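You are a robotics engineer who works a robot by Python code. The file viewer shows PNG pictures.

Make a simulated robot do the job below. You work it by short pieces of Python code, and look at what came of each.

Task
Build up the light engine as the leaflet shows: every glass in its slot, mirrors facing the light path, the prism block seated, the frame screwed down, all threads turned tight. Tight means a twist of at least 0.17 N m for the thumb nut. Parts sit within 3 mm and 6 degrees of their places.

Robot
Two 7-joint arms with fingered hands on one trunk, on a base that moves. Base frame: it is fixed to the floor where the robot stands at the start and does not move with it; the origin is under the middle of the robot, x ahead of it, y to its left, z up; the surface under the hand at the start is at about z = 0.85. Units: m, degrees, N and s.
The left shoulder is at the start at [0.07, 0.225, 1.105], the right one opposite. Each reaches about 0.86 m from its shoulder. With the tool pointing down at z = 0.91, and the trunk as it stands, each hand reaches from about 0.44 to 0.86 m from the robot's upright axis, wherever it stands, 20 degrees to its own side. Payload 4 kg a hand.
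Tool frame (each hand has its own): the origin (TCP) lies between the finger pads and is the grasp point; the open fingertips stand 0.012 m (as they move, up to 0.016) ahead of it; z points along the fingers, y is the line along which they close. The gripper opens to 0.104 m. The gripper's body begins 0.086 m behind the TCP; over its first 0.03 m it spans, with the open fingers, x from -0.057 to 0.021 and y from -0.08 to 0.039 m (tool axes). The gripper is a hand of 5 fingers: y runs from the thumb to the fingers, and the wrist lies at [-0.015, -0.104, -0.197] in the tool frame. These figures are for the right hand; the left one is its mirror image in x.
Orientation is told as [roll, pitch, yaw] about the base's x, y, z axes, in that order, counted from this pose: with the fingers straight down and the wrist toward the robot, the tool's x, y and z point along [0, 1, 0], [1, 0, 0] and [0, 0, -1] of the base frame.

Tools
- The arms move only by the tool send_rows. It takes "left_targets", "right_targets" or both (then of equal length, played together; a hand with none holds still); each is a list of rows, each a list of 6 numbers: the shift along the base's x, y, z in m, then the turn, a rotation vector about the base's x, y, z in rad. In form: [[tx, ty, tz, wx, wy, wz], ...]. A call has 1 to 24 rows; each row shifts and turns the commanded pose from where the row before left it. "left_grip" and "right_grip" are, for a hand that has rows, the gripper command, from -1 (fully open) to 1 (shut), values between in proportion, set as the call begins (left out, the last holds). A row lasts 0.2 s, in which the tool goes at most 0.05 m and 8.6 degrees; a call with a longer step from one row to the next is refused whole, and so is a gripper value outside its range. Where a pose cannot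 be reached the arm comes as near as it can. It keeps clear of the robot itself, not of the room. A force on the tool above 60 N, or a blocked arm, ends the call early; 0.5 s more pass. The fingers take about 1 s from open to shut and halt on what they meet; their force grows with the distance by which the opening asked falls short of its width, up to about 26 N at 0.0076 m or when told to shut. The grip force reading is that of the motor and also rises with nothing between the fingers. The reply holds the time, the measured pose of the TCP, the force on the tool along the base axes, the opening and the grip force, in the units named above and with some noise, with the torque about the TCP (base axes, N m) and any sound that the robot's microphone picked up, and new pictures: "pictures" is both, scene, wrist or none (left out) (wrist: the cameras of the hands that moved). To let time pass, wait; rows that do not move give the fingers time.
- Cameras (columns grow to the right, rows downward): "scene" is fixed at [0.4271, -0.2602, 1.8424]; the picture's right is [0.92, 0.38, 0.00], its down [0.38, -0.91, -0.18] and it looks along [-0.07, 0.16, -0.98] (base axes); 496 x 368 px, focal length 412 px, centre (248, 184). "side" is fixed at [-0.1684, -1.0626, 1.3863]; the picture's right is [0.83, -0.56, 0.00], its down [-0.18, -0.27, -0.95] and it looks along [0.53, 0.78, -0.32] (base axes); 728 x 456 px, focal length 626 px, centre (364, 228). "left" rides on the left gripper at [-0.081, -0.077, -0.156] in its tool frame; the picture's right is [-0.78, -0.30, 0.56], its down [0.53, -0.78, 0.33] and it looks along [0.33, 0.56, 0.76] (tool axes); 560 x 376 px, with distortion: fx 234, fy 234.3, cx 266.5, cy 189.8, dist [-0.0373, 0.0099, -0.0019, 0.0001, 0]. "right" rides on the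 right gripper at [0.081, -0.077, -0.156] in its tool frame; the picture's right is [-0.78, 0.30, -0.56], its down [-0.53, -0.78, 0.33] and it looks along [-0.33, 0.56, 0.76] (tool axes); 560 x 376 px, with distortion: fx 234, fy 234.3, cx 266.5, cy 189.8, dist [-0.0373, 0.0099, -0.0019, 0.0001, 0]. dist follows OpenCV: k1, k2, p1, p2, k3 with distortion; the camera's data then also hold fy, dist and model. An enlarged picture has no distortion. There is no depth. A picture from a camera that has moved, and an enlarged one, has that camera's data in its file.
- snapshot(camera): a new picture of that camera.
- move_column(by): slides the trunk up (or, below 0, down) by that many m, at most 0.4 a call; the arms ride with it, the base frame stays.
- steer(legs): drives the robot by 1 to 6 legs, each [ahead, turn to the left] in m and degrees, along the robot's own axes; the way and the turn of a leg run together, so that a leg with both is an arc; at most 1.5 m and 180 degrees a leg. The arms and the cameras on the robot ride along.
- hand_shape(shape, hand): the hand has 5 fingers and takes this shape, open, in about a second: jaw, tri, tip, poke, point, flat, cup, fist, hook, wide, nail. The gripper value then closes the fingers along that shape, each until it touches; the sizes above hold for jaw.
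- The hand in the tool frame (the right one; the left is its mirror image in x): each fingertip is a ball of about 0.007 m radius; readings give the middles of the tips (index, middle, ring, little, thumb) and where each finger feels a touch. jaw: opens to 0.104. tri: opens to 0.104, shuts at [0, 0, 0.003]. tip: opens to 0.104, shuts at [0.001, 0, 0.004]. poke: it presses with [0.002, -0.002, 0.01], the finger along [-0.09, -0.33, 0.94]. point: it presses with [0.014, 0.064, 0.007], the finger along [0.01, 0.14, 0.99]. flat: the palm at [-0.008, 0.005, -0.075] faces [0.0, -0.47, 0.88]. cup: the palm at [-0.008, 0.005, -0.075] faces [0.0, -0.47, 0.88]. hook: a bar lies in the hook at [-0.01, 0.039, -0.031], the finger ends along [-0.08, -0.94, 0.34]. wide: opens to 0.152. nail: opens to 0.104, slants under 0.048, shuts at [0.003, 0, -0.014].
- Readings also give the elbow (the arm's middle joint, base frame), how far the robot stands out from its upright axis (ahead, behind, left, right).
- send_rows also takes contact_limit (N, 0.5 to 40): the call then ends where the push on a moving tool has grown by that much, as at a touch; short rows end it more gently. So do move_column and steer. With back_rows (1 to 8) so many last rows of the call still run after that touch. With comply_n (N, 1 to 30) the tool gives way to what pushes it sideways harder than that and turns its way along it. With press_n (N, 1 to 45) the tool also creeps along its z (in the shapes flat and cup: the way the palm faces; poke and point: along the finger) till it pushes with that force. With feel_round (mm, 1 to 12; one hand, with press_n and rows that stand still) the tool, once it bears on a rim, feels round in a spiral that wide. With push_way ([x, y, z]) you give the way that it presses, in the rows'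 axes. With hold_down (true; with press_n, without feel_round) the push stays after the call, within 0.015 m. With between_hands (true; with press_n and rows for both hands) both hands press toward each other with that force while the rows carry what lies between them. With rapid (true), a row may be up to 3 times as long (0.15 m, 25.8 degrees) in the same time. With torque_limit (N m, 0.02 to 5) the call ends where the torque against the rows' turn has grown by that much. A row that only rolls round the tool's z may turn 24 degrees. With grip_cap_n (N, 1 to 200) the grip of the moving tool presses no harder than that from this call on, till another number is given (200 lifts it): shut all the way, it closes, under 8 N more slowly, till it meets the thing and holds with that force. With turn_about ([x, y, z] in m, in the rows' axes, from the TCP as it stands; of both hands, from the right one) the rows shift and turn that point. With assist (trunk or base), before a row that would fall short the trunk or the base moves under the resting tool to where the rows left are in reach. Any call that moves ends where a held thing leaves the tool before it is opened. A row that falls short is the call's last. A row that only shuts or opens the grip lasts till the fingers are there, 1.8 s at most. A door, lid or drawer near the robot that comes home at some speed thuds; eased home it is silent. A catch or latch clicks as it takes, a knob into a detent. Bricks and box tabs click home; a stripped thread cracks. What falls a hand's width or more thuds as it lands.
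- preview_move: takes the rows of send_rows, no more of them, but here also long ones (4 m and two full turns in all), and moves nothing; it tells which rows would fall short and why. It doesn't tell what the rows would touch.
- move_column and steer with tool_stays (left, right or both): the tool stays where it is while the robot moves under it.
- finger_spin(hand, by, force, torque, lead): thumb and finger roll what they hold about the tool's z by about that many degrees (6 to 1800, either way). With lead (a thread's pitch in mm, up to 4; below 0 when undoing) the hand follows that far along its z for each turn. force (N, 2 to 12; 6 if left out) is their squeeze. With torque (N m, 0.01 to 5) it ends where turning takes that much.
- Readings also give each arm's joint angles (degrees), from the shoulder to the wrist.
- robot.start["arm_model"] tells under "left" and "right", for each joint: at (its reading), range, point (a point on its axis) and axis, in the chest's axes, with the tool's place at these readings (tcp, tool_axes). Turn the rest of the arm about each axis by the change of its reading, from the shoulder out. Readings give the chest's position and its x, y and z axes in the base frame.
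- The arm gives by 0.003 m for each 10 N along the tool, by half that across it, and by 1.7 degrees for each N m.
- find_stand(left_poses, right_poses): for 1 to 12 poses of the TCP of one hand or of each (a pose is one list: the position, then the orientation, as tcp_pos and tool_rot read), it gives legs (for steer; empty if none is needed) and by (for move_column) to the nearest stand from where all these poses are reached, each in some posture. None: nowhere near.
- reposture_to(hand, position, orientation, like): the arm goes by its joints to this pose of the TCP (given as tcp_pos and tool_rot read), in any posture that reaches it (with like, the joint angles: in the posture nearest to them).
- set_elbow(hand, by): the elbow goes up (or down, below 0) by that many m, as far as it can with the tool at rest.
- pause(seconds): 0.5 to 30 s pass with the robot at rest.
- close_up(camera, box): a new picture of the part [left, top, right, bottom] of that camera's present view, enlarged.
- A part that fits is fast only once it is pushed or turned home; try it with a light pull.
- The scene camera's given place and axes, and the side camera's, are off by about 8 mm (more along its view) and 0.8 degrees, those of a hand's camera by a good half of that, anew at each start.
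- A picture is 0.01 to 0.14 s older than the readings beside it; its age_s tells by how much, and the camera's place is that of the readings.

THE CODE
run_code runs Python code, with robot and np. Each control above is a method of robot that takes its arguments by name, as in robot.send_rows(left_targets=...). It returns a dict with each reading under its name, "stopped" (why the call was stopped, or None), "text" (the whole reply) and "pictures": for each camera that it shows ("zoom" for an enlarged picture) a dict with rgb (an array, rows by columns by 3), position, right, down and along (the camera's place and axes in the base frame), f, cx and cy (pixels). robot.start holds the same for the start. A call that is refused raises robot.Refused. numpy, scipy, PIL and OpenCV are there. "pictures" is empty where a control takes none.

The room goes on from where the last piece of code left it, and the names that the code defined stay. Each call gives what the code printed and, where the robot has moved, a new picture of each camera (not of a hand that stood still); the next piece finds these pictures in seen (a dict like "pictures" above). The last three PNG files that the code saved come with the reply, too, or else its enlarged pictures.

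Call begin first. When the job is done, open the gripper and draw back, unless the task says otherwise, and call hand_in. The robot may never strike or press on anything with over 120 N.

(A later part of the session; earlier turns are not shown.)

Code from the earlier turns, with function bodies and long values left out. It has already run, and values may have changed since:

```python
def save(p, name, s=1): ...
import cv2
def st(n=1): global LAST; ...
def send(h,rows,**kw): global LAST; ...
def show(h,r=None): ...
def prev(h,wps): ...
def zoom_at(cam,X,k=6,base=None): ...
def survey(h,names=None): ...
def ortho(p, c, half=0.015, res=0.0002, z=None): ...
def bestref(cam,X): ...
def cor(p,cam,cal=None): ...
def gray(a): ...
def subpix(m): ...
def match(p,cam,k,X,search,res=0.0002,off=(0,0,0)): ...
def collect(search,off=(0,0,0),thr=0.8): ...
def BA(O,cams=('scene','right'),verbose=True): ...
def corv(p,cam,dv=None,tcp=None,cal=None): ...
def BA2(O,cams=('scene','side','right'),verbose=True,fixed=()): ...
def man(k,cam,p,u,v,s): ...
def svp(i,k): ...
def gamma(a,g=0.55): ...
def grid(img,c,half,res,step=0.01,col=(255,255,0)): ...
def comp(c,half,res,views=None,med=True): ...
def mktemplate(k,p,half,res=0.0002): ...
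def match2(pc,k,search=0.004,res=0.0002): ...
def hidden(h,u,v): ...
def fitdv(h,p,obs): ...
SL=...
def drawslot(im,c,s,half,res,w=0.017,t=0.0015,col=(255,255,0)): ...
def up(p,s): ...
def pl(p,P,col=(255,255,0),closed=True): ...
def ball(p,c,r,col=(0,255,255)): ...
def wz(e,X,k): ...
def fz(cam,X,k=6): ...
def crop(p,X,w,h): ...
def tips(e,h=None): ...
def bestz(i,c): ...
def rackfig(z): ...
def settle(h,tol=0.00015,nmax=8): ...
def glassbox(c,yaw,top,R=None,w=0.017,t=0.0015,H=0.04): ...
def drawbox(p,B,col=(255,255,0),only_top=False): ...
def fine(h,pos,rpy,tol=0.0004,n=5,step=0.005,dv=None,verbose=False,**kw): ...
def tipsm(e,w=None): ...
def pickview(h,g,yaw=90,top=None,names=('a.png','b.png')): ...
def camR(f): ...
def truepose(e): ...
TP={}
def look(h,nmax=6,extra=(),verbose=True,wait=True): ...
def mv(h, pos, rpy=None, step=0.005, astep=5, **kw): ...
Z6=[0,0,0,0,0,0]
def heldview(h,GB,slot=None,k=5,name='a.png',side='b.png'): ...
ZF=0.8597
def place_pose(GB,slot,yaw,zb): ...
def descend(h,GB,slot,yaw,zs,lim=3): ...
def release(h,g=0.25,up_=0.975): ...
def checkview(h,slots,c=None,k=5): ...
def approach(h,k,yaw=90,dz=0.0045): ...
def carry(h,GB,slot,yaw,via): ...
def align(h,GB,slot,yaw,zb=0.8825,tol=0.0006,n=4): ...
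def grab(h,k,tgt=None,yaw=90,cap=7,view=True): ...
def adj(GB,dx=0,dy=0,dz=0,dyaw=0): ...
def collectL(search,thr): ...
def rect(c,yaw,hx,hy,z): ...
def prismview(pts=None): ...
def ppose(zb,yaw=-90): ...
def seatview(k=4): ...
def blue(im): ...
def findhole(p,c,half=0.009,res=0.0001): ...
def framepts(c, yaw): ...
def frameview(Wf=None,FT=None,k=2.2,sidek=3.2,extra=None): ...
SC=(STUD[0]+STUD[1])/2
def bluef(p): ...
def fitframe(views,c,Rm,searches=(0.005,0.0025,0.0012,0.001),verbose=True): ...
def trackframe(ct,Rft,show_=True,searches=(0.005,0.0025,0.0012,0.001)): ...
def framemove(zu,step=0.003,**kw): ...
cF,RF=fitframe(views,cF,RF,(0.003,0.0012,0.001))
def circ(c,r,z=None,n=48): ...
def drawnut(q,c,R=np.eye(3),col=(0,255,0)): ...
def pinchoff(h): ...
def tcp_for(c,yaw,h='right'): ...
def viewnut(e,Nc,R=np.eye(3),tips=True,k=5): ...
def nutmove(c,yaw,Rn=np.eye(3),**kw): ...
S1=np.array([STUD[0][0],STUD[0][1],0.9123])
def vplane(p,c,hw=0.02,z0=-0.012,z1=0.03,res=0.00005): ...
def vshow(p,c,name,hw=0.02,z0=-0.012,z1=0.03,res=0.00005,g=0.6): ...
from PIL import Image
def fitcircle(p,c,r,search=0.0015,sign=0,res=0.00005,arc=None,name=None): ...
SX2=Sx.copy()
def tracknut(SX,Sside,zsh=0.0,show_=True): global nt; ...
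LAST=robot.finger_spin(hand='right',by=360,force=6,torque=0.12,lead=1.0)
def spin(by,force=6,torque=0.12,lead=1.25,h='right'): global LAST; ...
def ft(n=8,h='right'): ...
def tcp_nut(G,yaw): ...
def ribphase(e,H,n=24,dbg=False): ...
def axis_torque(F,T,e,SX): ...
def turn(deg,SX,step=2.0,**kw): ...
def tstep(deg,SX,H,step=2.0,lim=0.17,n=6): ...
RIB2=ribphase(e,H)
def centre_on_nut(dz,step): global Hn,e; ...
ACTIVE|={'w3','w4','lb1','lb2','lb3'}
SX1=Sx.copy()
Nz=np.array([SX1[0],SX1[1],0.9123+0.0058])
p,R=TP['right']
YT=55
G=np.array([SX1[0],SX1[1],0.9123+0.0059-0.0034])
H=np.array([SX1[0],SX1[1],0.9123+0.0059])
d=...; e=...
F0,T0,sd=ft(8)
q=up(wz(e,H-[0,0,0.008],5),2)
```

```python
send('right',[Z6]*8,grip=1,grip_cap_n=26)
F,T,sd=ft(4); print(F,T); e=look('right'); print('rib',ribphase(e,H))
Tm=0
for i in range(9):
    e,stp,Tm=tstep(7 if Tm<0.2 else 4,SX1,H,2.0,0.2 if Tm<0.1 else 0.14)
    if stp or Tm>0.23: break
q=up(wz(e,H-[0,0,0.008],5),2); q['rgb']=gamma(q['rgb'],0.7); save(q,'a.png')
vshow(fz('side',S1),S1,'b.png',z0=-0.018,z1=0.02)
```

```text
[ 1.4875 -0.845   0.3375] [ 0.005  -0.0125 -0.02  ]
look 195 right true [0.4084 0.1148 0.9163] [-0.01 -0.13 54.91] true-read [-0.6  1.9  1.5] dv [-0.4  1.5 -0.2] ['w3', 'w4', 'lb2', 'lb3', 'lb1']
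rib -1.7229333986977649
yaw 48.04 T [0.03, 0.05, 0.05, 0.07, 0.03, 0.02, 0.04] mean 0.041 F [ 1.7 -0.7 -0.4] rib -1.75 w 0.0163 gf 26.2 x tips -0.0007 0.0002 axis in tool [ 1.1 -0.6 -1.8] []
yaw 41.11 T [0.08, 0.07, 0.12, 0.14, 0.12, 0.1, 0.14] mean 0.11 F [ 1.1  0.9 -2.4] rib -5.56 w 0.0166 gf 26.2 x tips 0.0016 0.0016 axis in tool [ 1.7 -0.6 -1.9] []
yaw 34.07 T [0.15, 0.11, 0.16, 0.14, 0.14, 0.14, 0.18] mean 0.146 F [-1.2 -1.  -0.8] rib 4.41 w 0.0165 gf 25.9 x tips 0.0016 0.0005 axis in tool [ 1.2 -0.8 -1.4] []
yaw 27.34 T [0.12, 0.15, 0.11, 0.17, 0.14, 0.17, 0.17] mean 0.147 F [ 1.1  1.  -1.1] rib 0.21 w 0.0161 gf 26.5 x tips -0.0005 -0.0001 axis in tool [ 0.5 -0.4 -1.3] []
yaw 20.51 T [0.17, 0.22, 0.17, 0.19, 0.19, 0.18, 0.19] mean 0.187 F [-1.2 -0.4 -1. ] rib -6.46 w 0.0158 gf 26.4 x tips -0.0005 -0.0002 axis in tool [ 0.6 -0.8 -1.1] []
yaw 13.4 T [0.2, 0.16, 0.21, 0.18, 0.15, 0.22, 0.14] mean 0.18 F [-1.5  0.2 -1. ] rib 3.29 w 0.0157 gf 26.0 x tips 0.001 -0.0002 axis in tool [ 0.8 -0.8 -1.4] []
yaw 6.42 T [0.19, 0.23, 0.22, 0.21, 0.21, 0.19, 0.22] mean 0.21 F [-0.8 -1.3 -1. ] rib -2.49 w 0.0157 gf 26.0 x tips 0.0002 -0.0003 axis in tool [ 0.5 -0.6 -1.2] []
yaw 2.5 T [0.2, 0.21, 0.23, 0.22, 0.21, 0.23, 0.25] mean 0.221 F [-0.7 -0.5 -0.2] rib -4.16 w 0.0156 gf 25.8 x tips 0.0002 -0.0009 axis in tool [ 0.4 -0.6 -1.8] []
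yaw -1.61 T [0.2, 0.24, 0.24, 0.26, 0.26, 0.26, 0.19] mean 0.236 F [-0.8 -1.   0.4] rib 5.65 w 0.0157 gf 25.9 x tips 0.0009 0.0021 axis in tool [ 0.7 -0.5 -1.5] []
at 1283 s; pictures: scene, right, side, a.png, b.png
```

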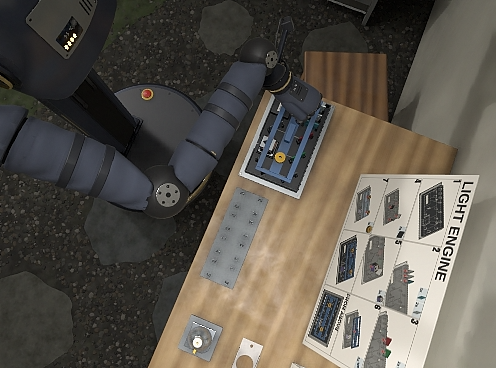

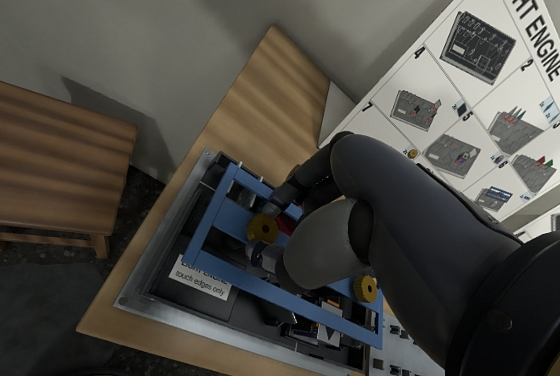

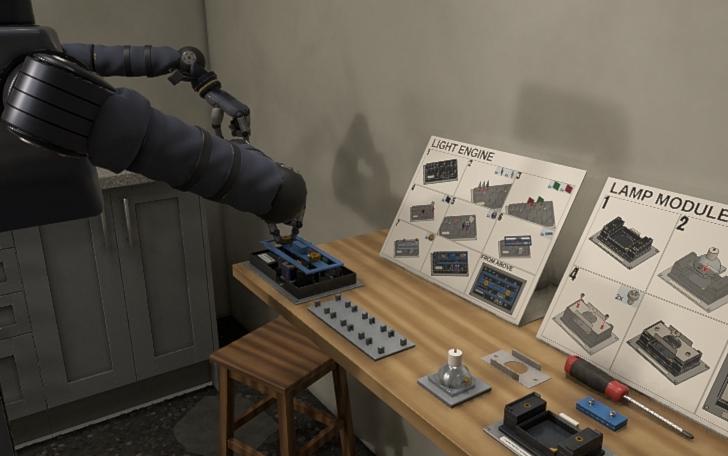

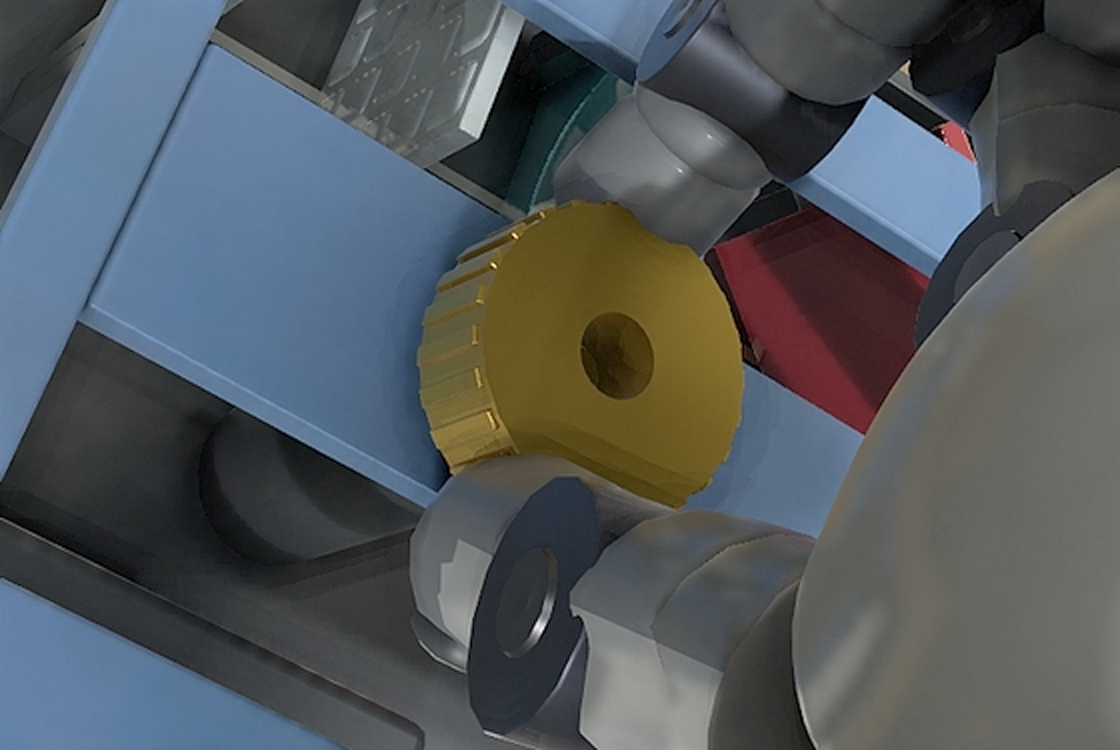

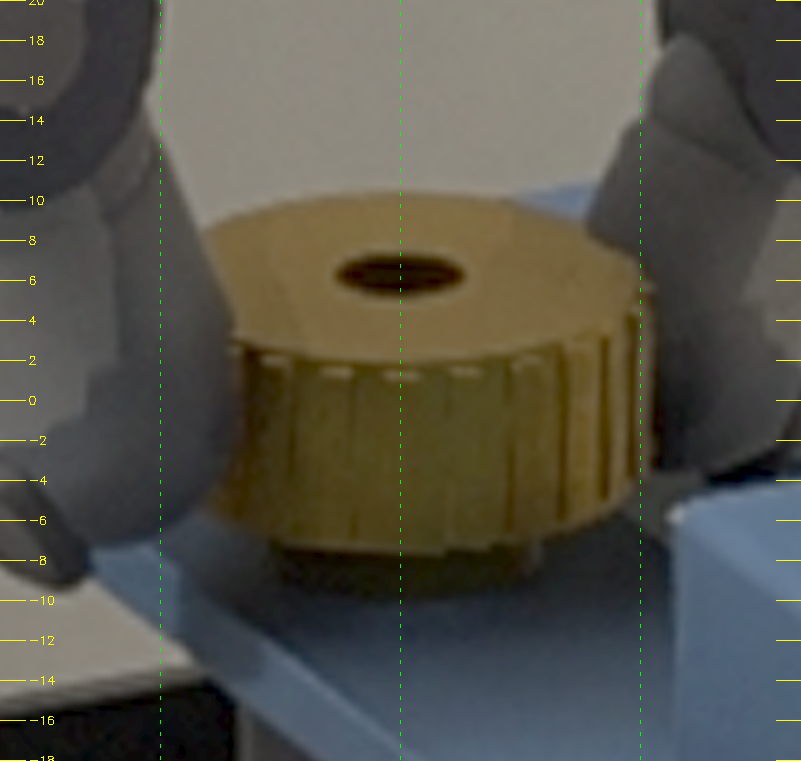

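```python
e,stp,Tm=tstep(3,SX1,H,1.5,0.1,n=8)
send('right',[Z6]*5,grip=0.36)
F,T,sd=ft(6); print('zero',F,T,sd)
e=look('right'); RIB1=ribphase(e,H); print('rib',RIB1)
p,R=TP['right']
mv('right',p+[0,0,0.02],step=0.003,contact_limit=3)
mv('right',[p[0],p[1],0.965],step=0.01)
ACTIVE_L=set(ACTIVE); ACTIVE.clear(); ACTIVE|={'w1','w2','pTL','atip','pTR'}
G=np.array([SX2[0],SX2[1],0.9123+0.0059-0.0034]); H=np.array([SX2[0],SX2[1],0.9123+0.0059])
mv('right',tcp_nut(G+[0,0,0.048],YT),[0,0,YT],step=0.015,astep=6)
e=look('right')
mv('right',tcp_nut(G+[0,0,0.016],YT),[0,0,YT],step=0.006,contact_limit=2.5)
e=look('right')
mv('right',tcp_nut(G,YT),[0,0,YT],step=0.003,contact_limit=2.5)
e=look('right')
d=e['Rt'].T@(H-e['pt']); print('axis in tool',np.round(d*1000,2))
if abs(d[0]-0.0011)>0.0006 or abs(d[1]+0.0012)>0.001 or abs(d[2]+0.0017)>0.001:
    mv('right',tcp_nut(G,YT),[0,0,YT],step=0.002); e=look('right'); d=e['Rt'].T@(H-e['pt']); print('axis in tool',np.round(d*1000,2))
print('rib',ribphase(e,H),'was',RIB2); show('right')
q=up(wz(e,H-[0,0,0.008],5),2); q['rgb']=gamma(q['rgb'],0.7); save(q,'a.png')
```

```text
yaw -4.52 T [0.25, 0.27, 0.25, 0.26, 0.26, 0.22, 0.23, 0.25, 0.28] mean 0.252 F [-1.8 -2.2  0.2] rib 3.99 w 0.0157 gf 26.1 x tips 0.0009 0.0012 axis in tool [ 0.7 -0.6 -2. ] []
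zero [0.02   0.1517 0.01  ] [-0.01   -0.0017 -0.0133] [0.0097 0.005  0.0051]
look 206 right true [0.4069 0.1143 0.9167] [ 0.28 -0.12 -4.85] true-read [-1.6  0.9  1.2] dv [-1.5  1.7  0.1] ['w3', 'w4', 'lb1', 'lb3']
rib 3.7835500883972664
look 207 right true [ 0.4112 -0.0152  0.9659] [-0.    0.01 54.81] true-read [-0.8  1.4  0.1] dv [0.9 0.8 0.2] ['w1', 'pTR', 'atip', 'pTL', 'w2']
look 208 right true [ 0.4077 -0.0129  0.9308] [ 0.01  0.05 54.77] true-read [-1.7  0.1  0.9] dv [-0.2  0.6 -0.1] ['pTR', 'w1', 'atip', 'pTL']
look 209 right true [ 0.4093 -0.0135  0.9176] [-0.03 -0.01 55.27] true-read [-0.8  0.4  0.9] dv [-0.4 -0.6 -0.7] ['pTR', 'atip', 'pTL']
axis in tool [ 1.58 -1.81 -0.62]
look 210 right true [ 0.4085 -0.013   0.9155] [ 0.02  0.01 55.24] true-read [-0.9  1.   0.9] dv [-0.8  0.2 -0.1] ['pTR', 'atip', 'pTL']
axis in tool [ 0.63 -1.76 -2.72]
rib -5.544860093041772 was -4.221847419310201
right pos [0.4094, -0.014, 0.9146] rot [0.0, 0.0, 55.3] F [0.2, -0.2, -0.6] T [0.01, 0.01, 0.0] w 0.0339 gf 0.0 q [65, 31, -86, 96, 59, -47, 14] t 1305.1
at 1305 s; pictures: scene, right, side, a.png
```

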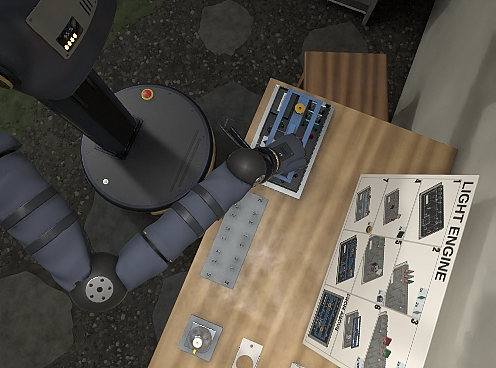

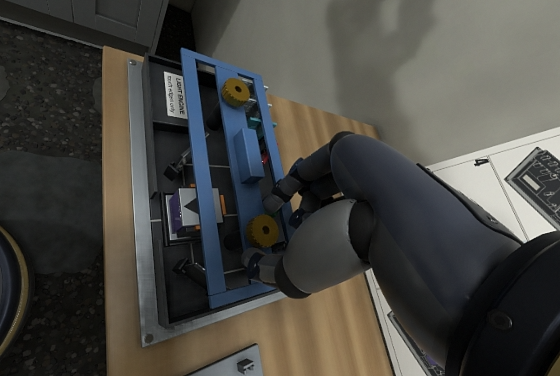

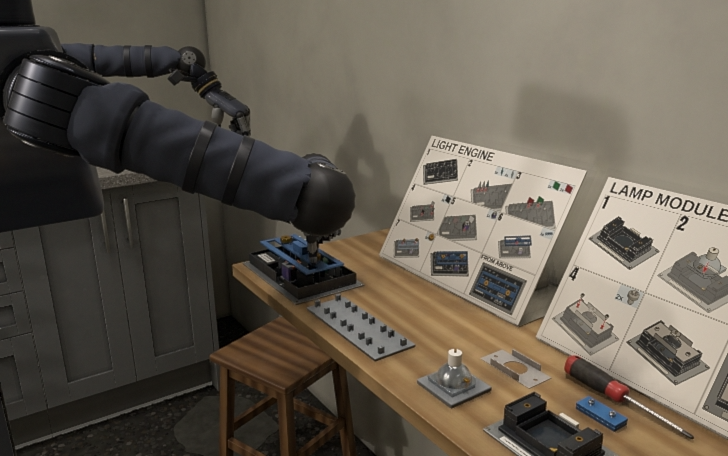

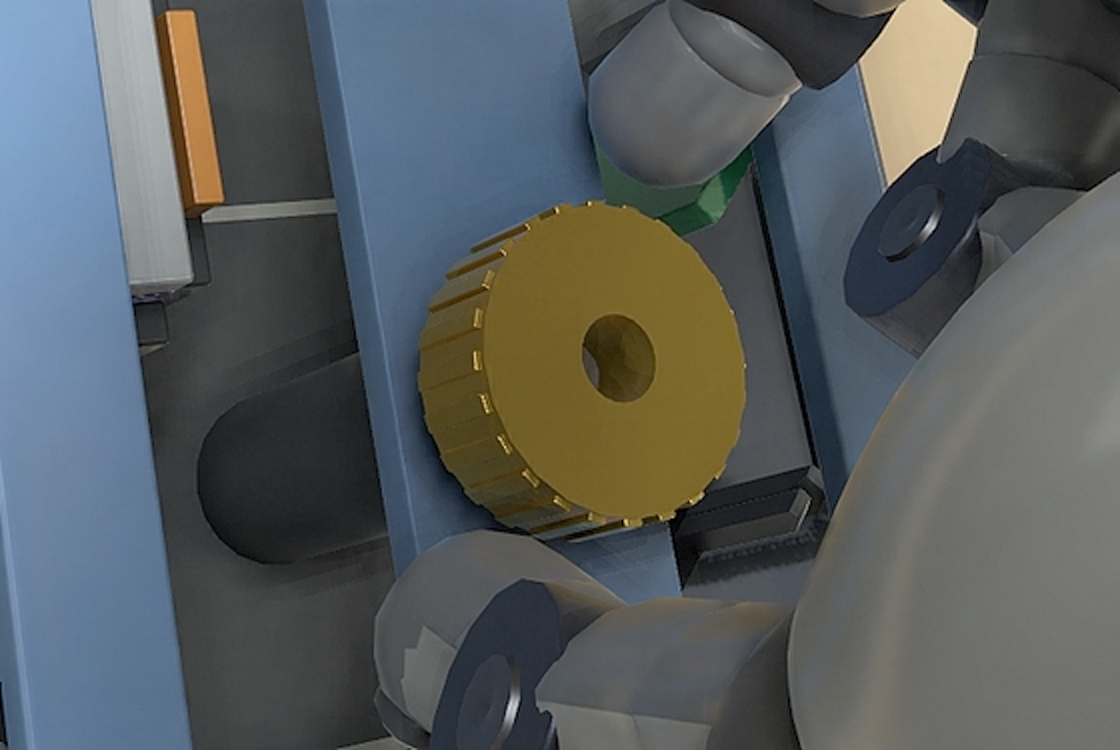

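```python
send('right',[Z6]*8,grip=1,grip_cap_n=26)
F,T,sd=ft(4); print(F,T); e=look('right'); print('rib',ribphase(e,H))
Tm=0
for i in range(7):
    e,stp,Tm=tstep(7 if Tm<0.13 else 4,SX2,H,2.0,0.2 if Tm<0.1 else 0.14)
    if stp or Tm>0.205: break
send('right',[Z6]*5,grip=0.36)
F,T,sd=ft(4); print('zero',F,T)
e=look('right'); print('rib',ribphase(e,H))
p,R=TP['right']
mv('right',p+[0,0,0.02],step=0.003,contact_limit=3)
mv('right',[p[0],p[1],0.98],step=0.01); show('right')
q=up(fz('side',cF+[0,-0.0,0]),1.5); q['rgb']=gamma(q['rgb'],0.7); save(q,'a.png')
print(SL)
```

```text
[ 3.1675 -1.4575  1.41  ] [ 0.0325 -0.035   0.0075]
look 211 right true [ 0.4102 -0.0141  0.9158] [-0.16 -0.02 55.22] true-read [ 0.8  1.2 -0.2] dv [-0.7  0.1  0. ] ['pTR', 'atip', 'pTL']
rib -5.744382146469893
yaw 48.08 T [0.11, 0.11, 0.13, 0.13, 0.12, 0.07, 0.05] mean 0.103 F [ 2.7 -0.9  0.8] rib -5.46 w 0.0135 gf 26.5 x tips 0.0003 0.0035 axis in tool [ 1.4 -1.5 -2.1] []
yaw 41.18 T [0.09, 0.05, 0.06, 0.07, 0.08, 0.09, 0.07] mean 0.073 F [-0.   2.5  0.2] rib -5.13 w 0.0134 gf 25.8 x tips 0.0003 0.0006 axis in tool [ 0.4 -1.4 -1.6] []
yaw 34.52 T [0.13, 0.11, 0.16, 0.12, 0.17, 0.17, 0.18] mean 0.149 F [-0.   3.1  0.1] rib -5.84 w 0.0131 gf 25.8 x tips 0.0014 0.0001 axis in tool [ 0.1 -1.9 -2.1] []
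yaw 30.59 T [0.25, 0.23, 0.25, 0.24, 0.27, 0.29, 0.25] mean 0.254 F [ 1.   2.6 -0.1] rib -7.29 w 0.0135 gf 26.3 x tips 0.0014 0.0 axis in tool [ 0.9 -1.6 -2.6] []
zero [-0.15   -0.07   -0.0625] [ 0.005   0.0025 -0.015 ]
look 216 right true [ 0.4083 -0.0152  0.9169] [ 0.07  0.02 30.14] true-read [-0.2 -0.1  0.7] dv [0.7 0.4 0.1] ['pTL', 'pTR', 'atip']
rib -6.709542554593205
right pos [0.4082, -0.0159, 0.9798] rot [-0.1, -0.1, 30.1] F [0.1, 0.0, 0.6] T [0.02, 0.03, -0.01] w 0.0352 gf 0.0 q [65, 30, -78, 107, 42, -69, 48] t 1336.3
{'s1': (0.4454, 0.1473, 0), 's2': (0.4454, 0.1233, 0), 's3': (0.4454, 0.0993, 0), 'red': (0.4454, 0.0633, 45), 'green': (0.4453, 0.0113, 45), 'mA': (0.4452, -0.0406, 45), 'mB': (0.3694, -0.0405, -45), 'mC': (0.3695, 0.0633, 45)}
at 1336 s; pictures: scene, right, side, a.png
```

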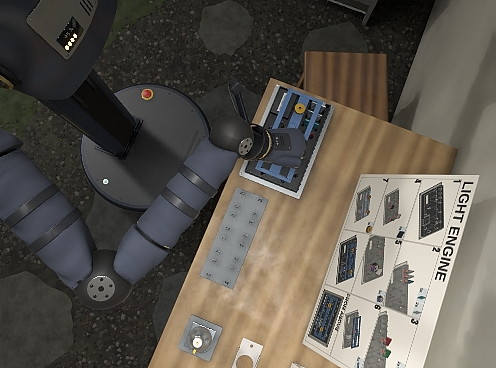

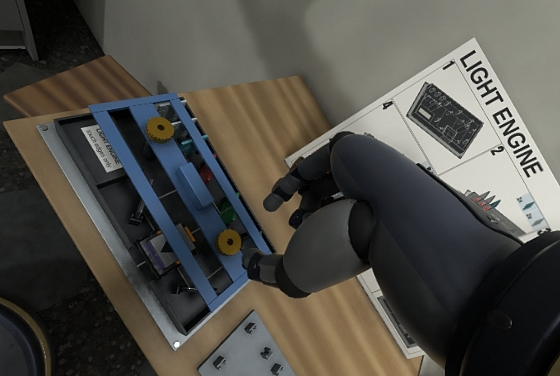

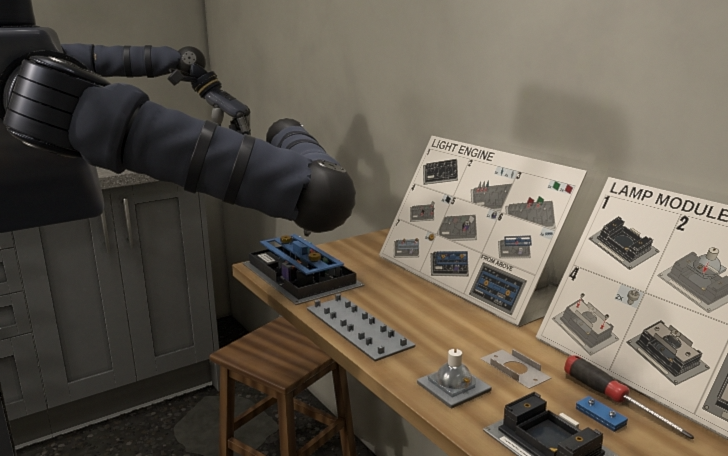

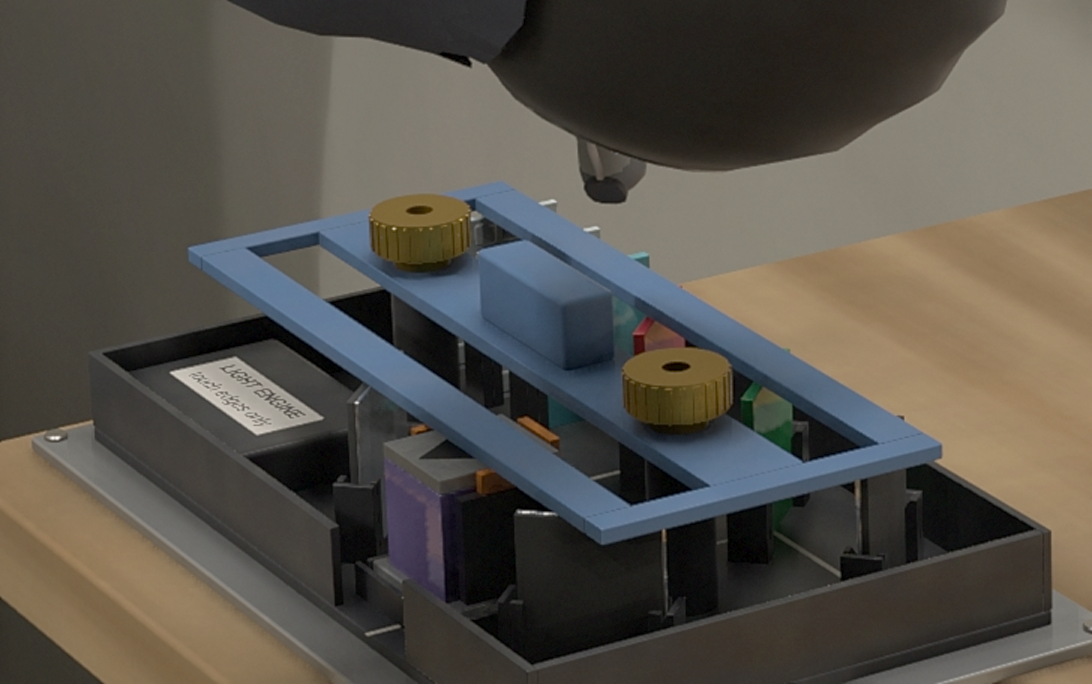

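```python
mv('right',[0.44,0.06,1.0],[0,0,30],step=0.015)
ACTIVE|=ACTIVE_L
e=look('right')
cc=np.array([0.42,0.06,0.895])
q=up(wz(e,cc,2.2),2); q['rgb']=gamma(q['rgb'],0.6)
for s in SL: drawbox(q,glassbox(SL[s],SL[s][2],ZF+0.04),only_top=True)
save(q,'a.png')
mv('right',[0.42,0.0,1.06],[0,0,20],step=0.02)
mv('right',[0.38,-0.27,1.10],[0,0,20],step=0.025); show('right')
q=crop(up(fz('scene',[0.407,0.05,0.89],3.6),3),[0.407,0.05,0.89],1000,1100); q['rgb']=gamma(q['rgb'],0.7)
save(q,'c.png')
q=up(fz('side',[0.407,0.04,0.89],6),2); q['rgb']=gamma(q['rgb'],0.6)
for s in SL: drawbox(q,glassbox(SL[s],SL[s][2],ZF+0.04),only_top=True)
save(q,'b.png')
views=[fz('side',cF+[0,-0.055,0]),fz('side',cF+[0,0.06,0]),fz('scene',cF+[0,-0.06,0],5),fz('scene',cF+[0,0.06,0],5)]
cF2,RF2=fitframe(views,cF,RF,(0.003,0.0012,0.001)); print(SC)
```

```text
look 217 right true [0.44  0.061 1.   ] [ 0.17  0.02 30.44] true-read [-1.1  0.9  2. ] dv [-1.2  1.1  1.8] ['w3', 'pTL', 'w4', 'atip', 'lb2', 'lb3']
right pos [0.3804, -0.2735, 1.0975] rot [-0.3, -0.1, 19.7] F [-0.3, -0.2, 0.0] T [-0.02, 0.01, -0.01] w 0.0353 gf 0.1 q [68, 72, -62, 122, 70, -67, 30] t 1342.8
frame [0.4079 0.049  0.9043] rpy [ 0.08  0.4  -0.47] n [289 294 224 230] med [0.19 0.19 0.26 0.32]
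[0.4074 0.0493]
at 1343 s; pictures: scene, right, side, a.png, c.png, b.png
```

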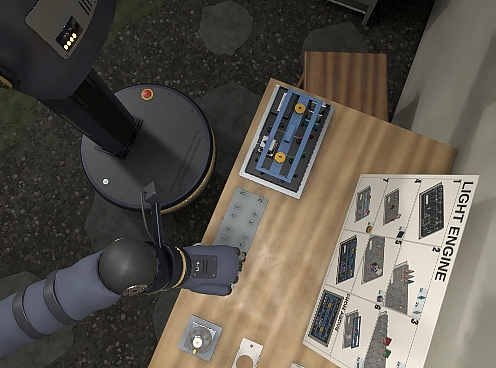

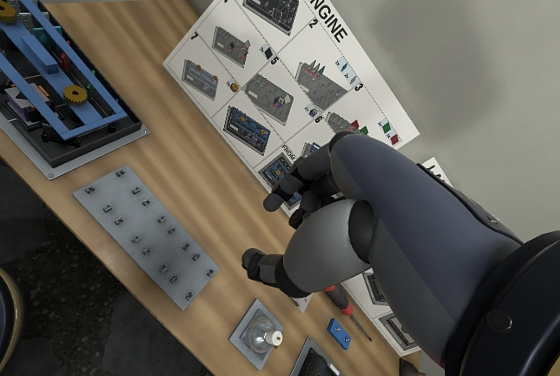

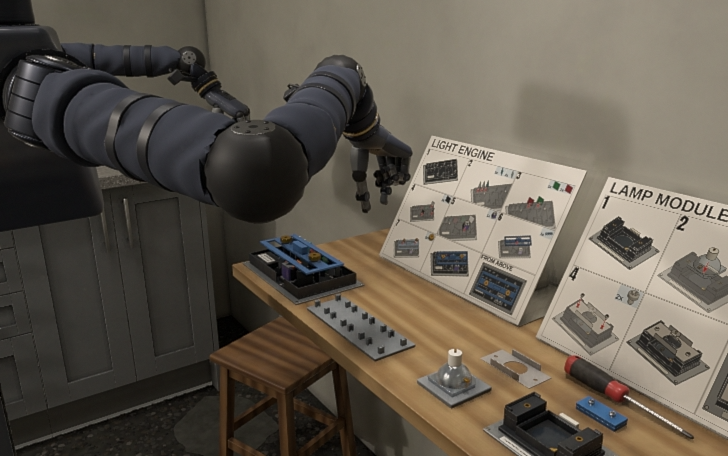

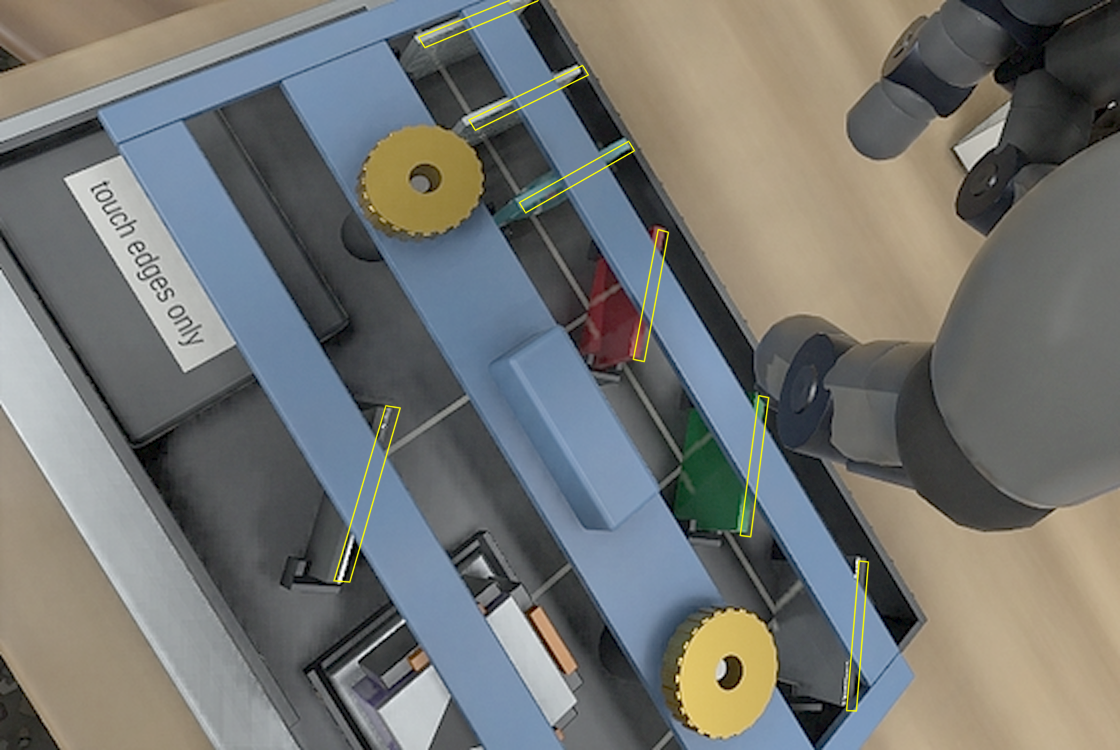

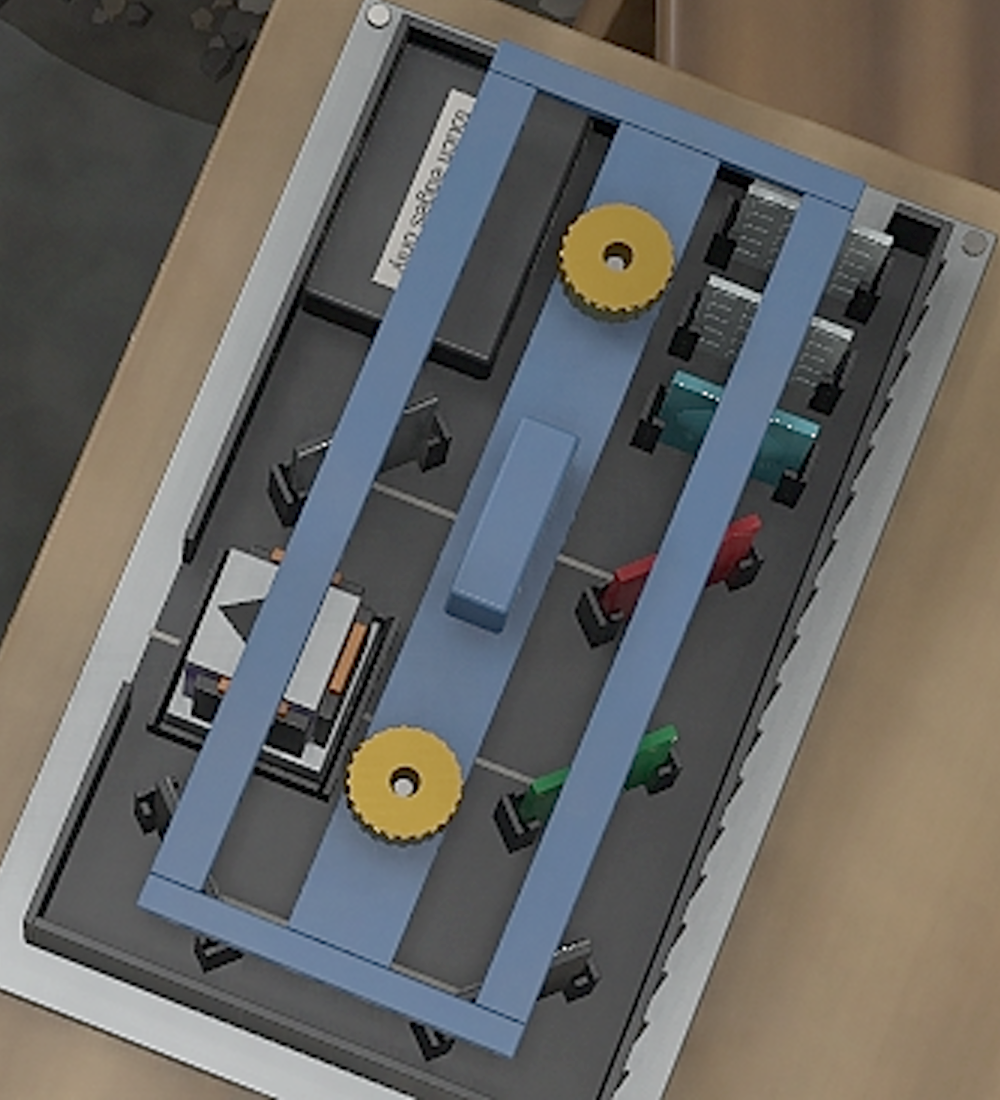

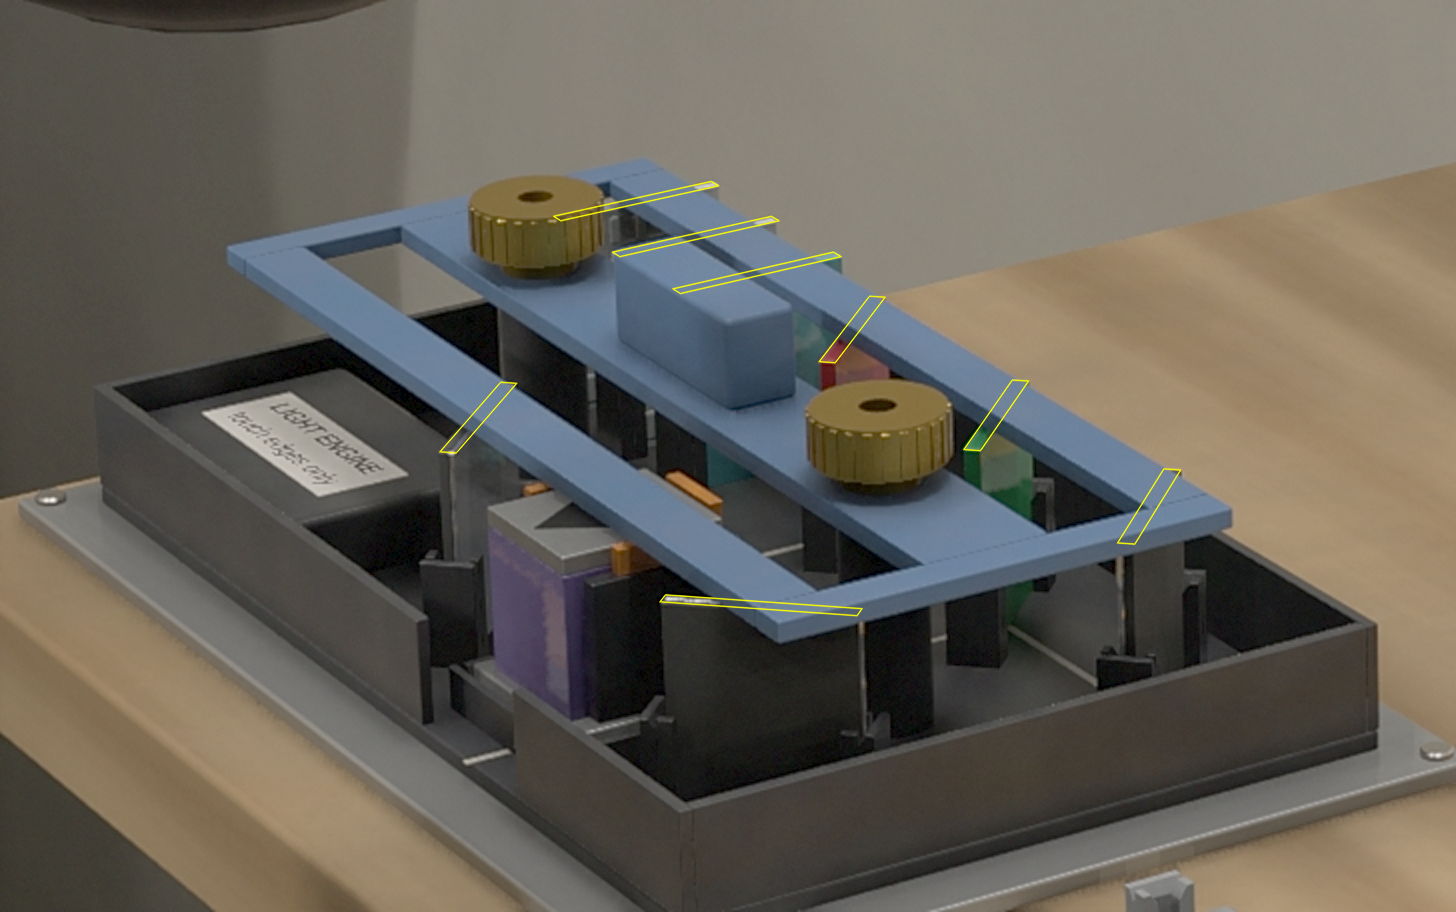

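```python
LAST=robot.send_rows(left_targets=[[0]*6]*6,right_targets=[[0]*6]*6,left_grip=-1,right_grip=-1)
st(4); show('right'); show('left')
for cam,nm in (('side','a.png'),('scene','b.png')):
    A=robot.start['pictures'][cam]['rgb']; B=robot.snapshot(camera=cam)['pictures'][cam]['rgb']
    im=np.vstack([A,B]) if cam=='side' else np.hstack([A,B])
    Image.fromarray(cv2.resize(im,None,fx=1.4,fy=1.4,interpolation=cv2.INTER_CUBIC)).save(nm)
q=up(fz('side',[0.407,0.04,0.89],6),1.5); q['rgb']=gamma(q['rgb'],0.65); save(q,'c.png')
```

```text
right pos [0.3804, -0.2733, 1.0976] rot [-0.4, 0.0, 19.7] F [0.1, 0.2, -0.2] T [0.02, 0.04, -0.01] w 0.0979 gf 0.0 q [68, 72, -62, 122, 70, -67, 30] t 1351.0
left pos [0.4016, 0.3599, 1.0785] rot [0.1, 0.0, -49.6] F [-0.1, -0.1, -0.6] T [0.0, -0.01, 0.02] w 0.1017 gf 0.1 q [95, 77, -97, 98, 111, -56, -35] t 1351.0
at 1351 s; pictures: scene, right, left, side, a.png, b.png, c.png
```

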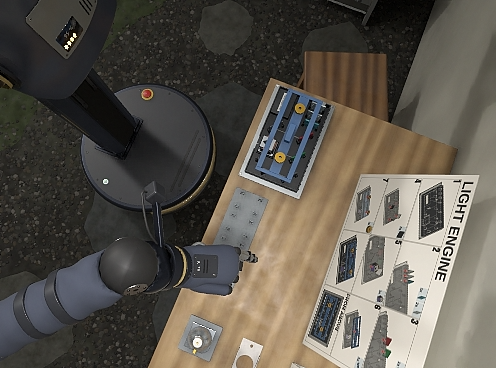

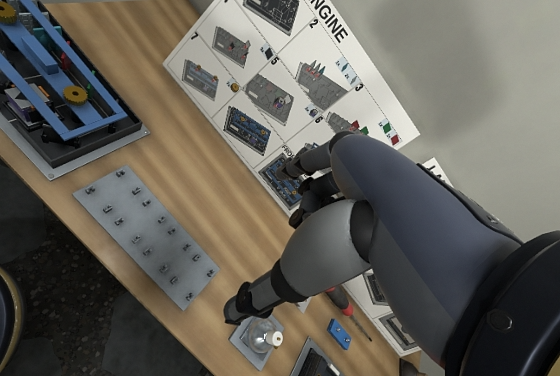

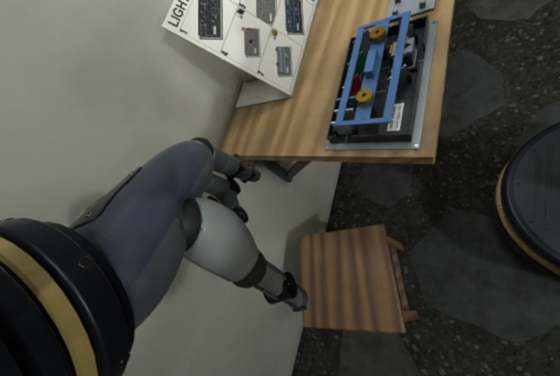

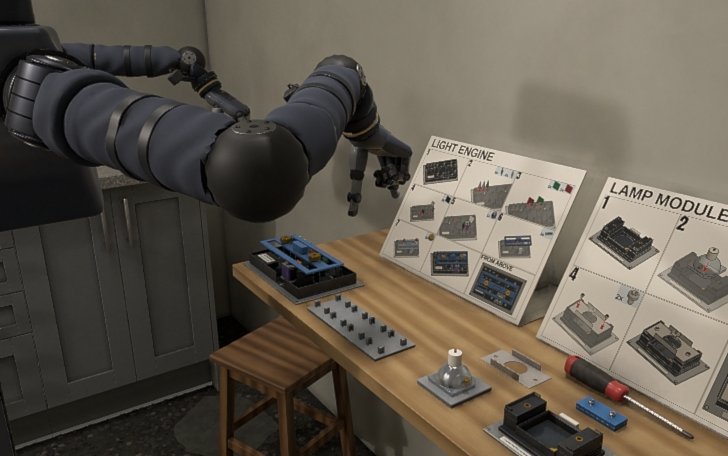

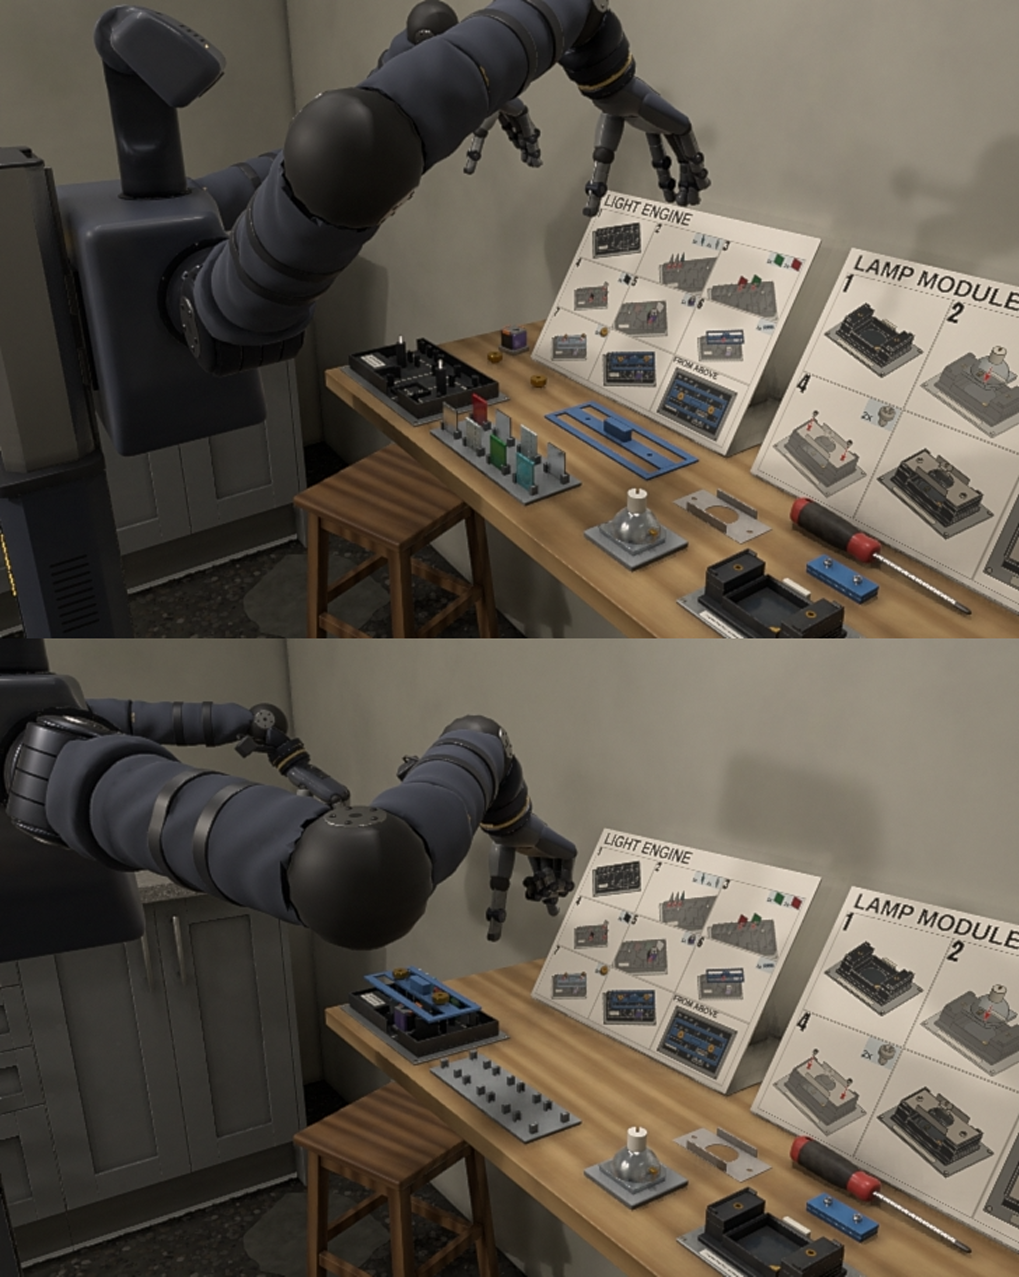

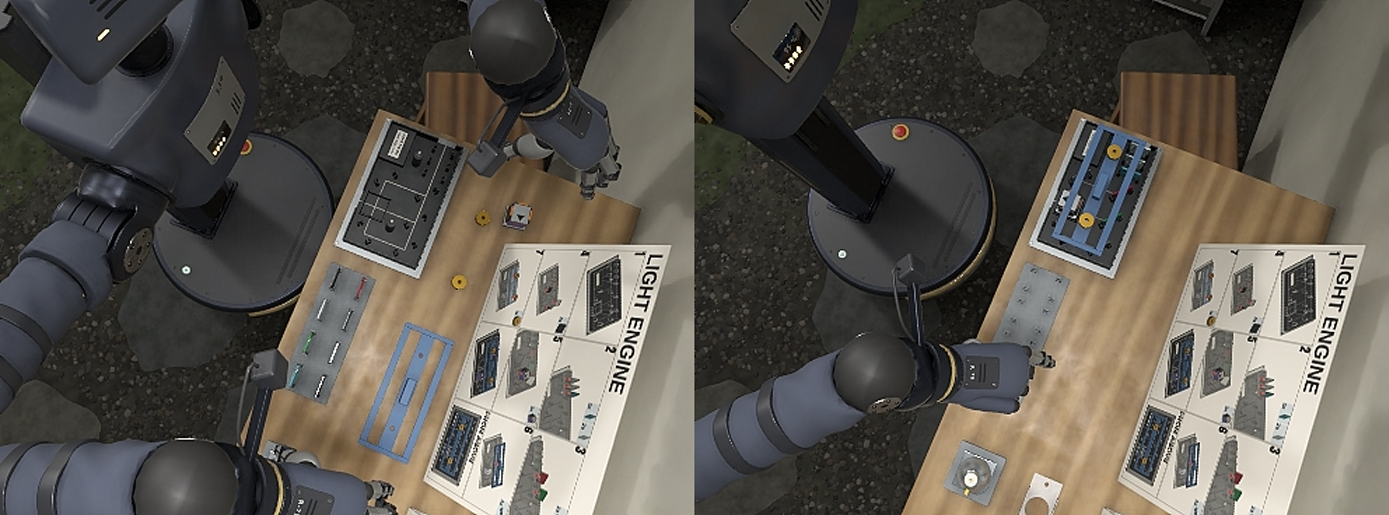

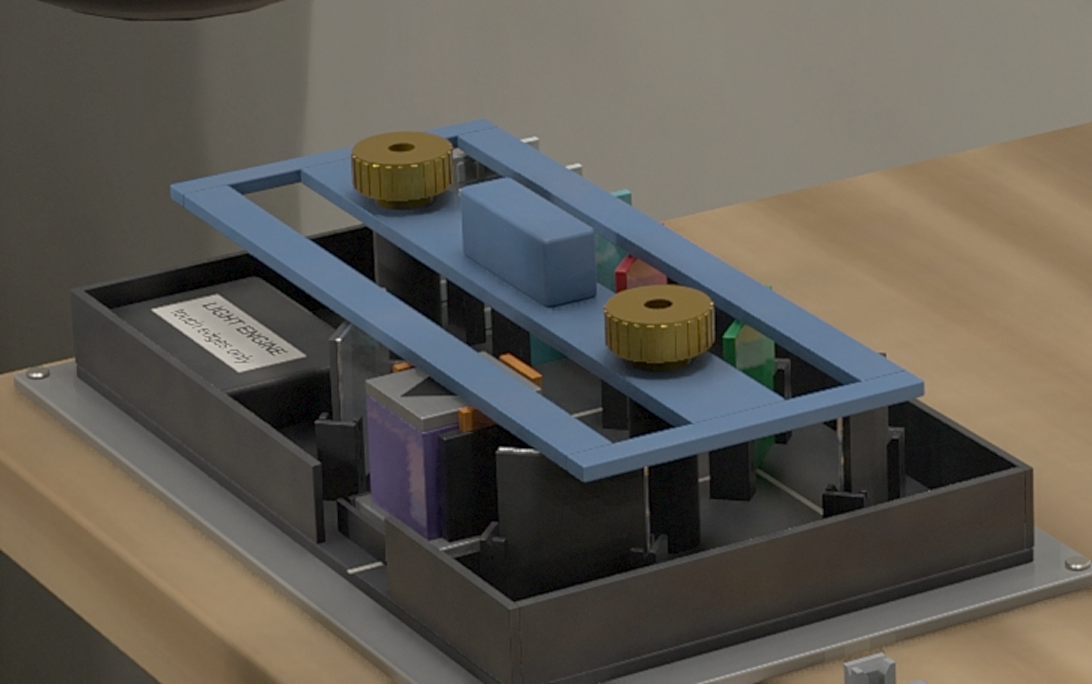

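Request:
hand_in()

```text
Handed in.
```

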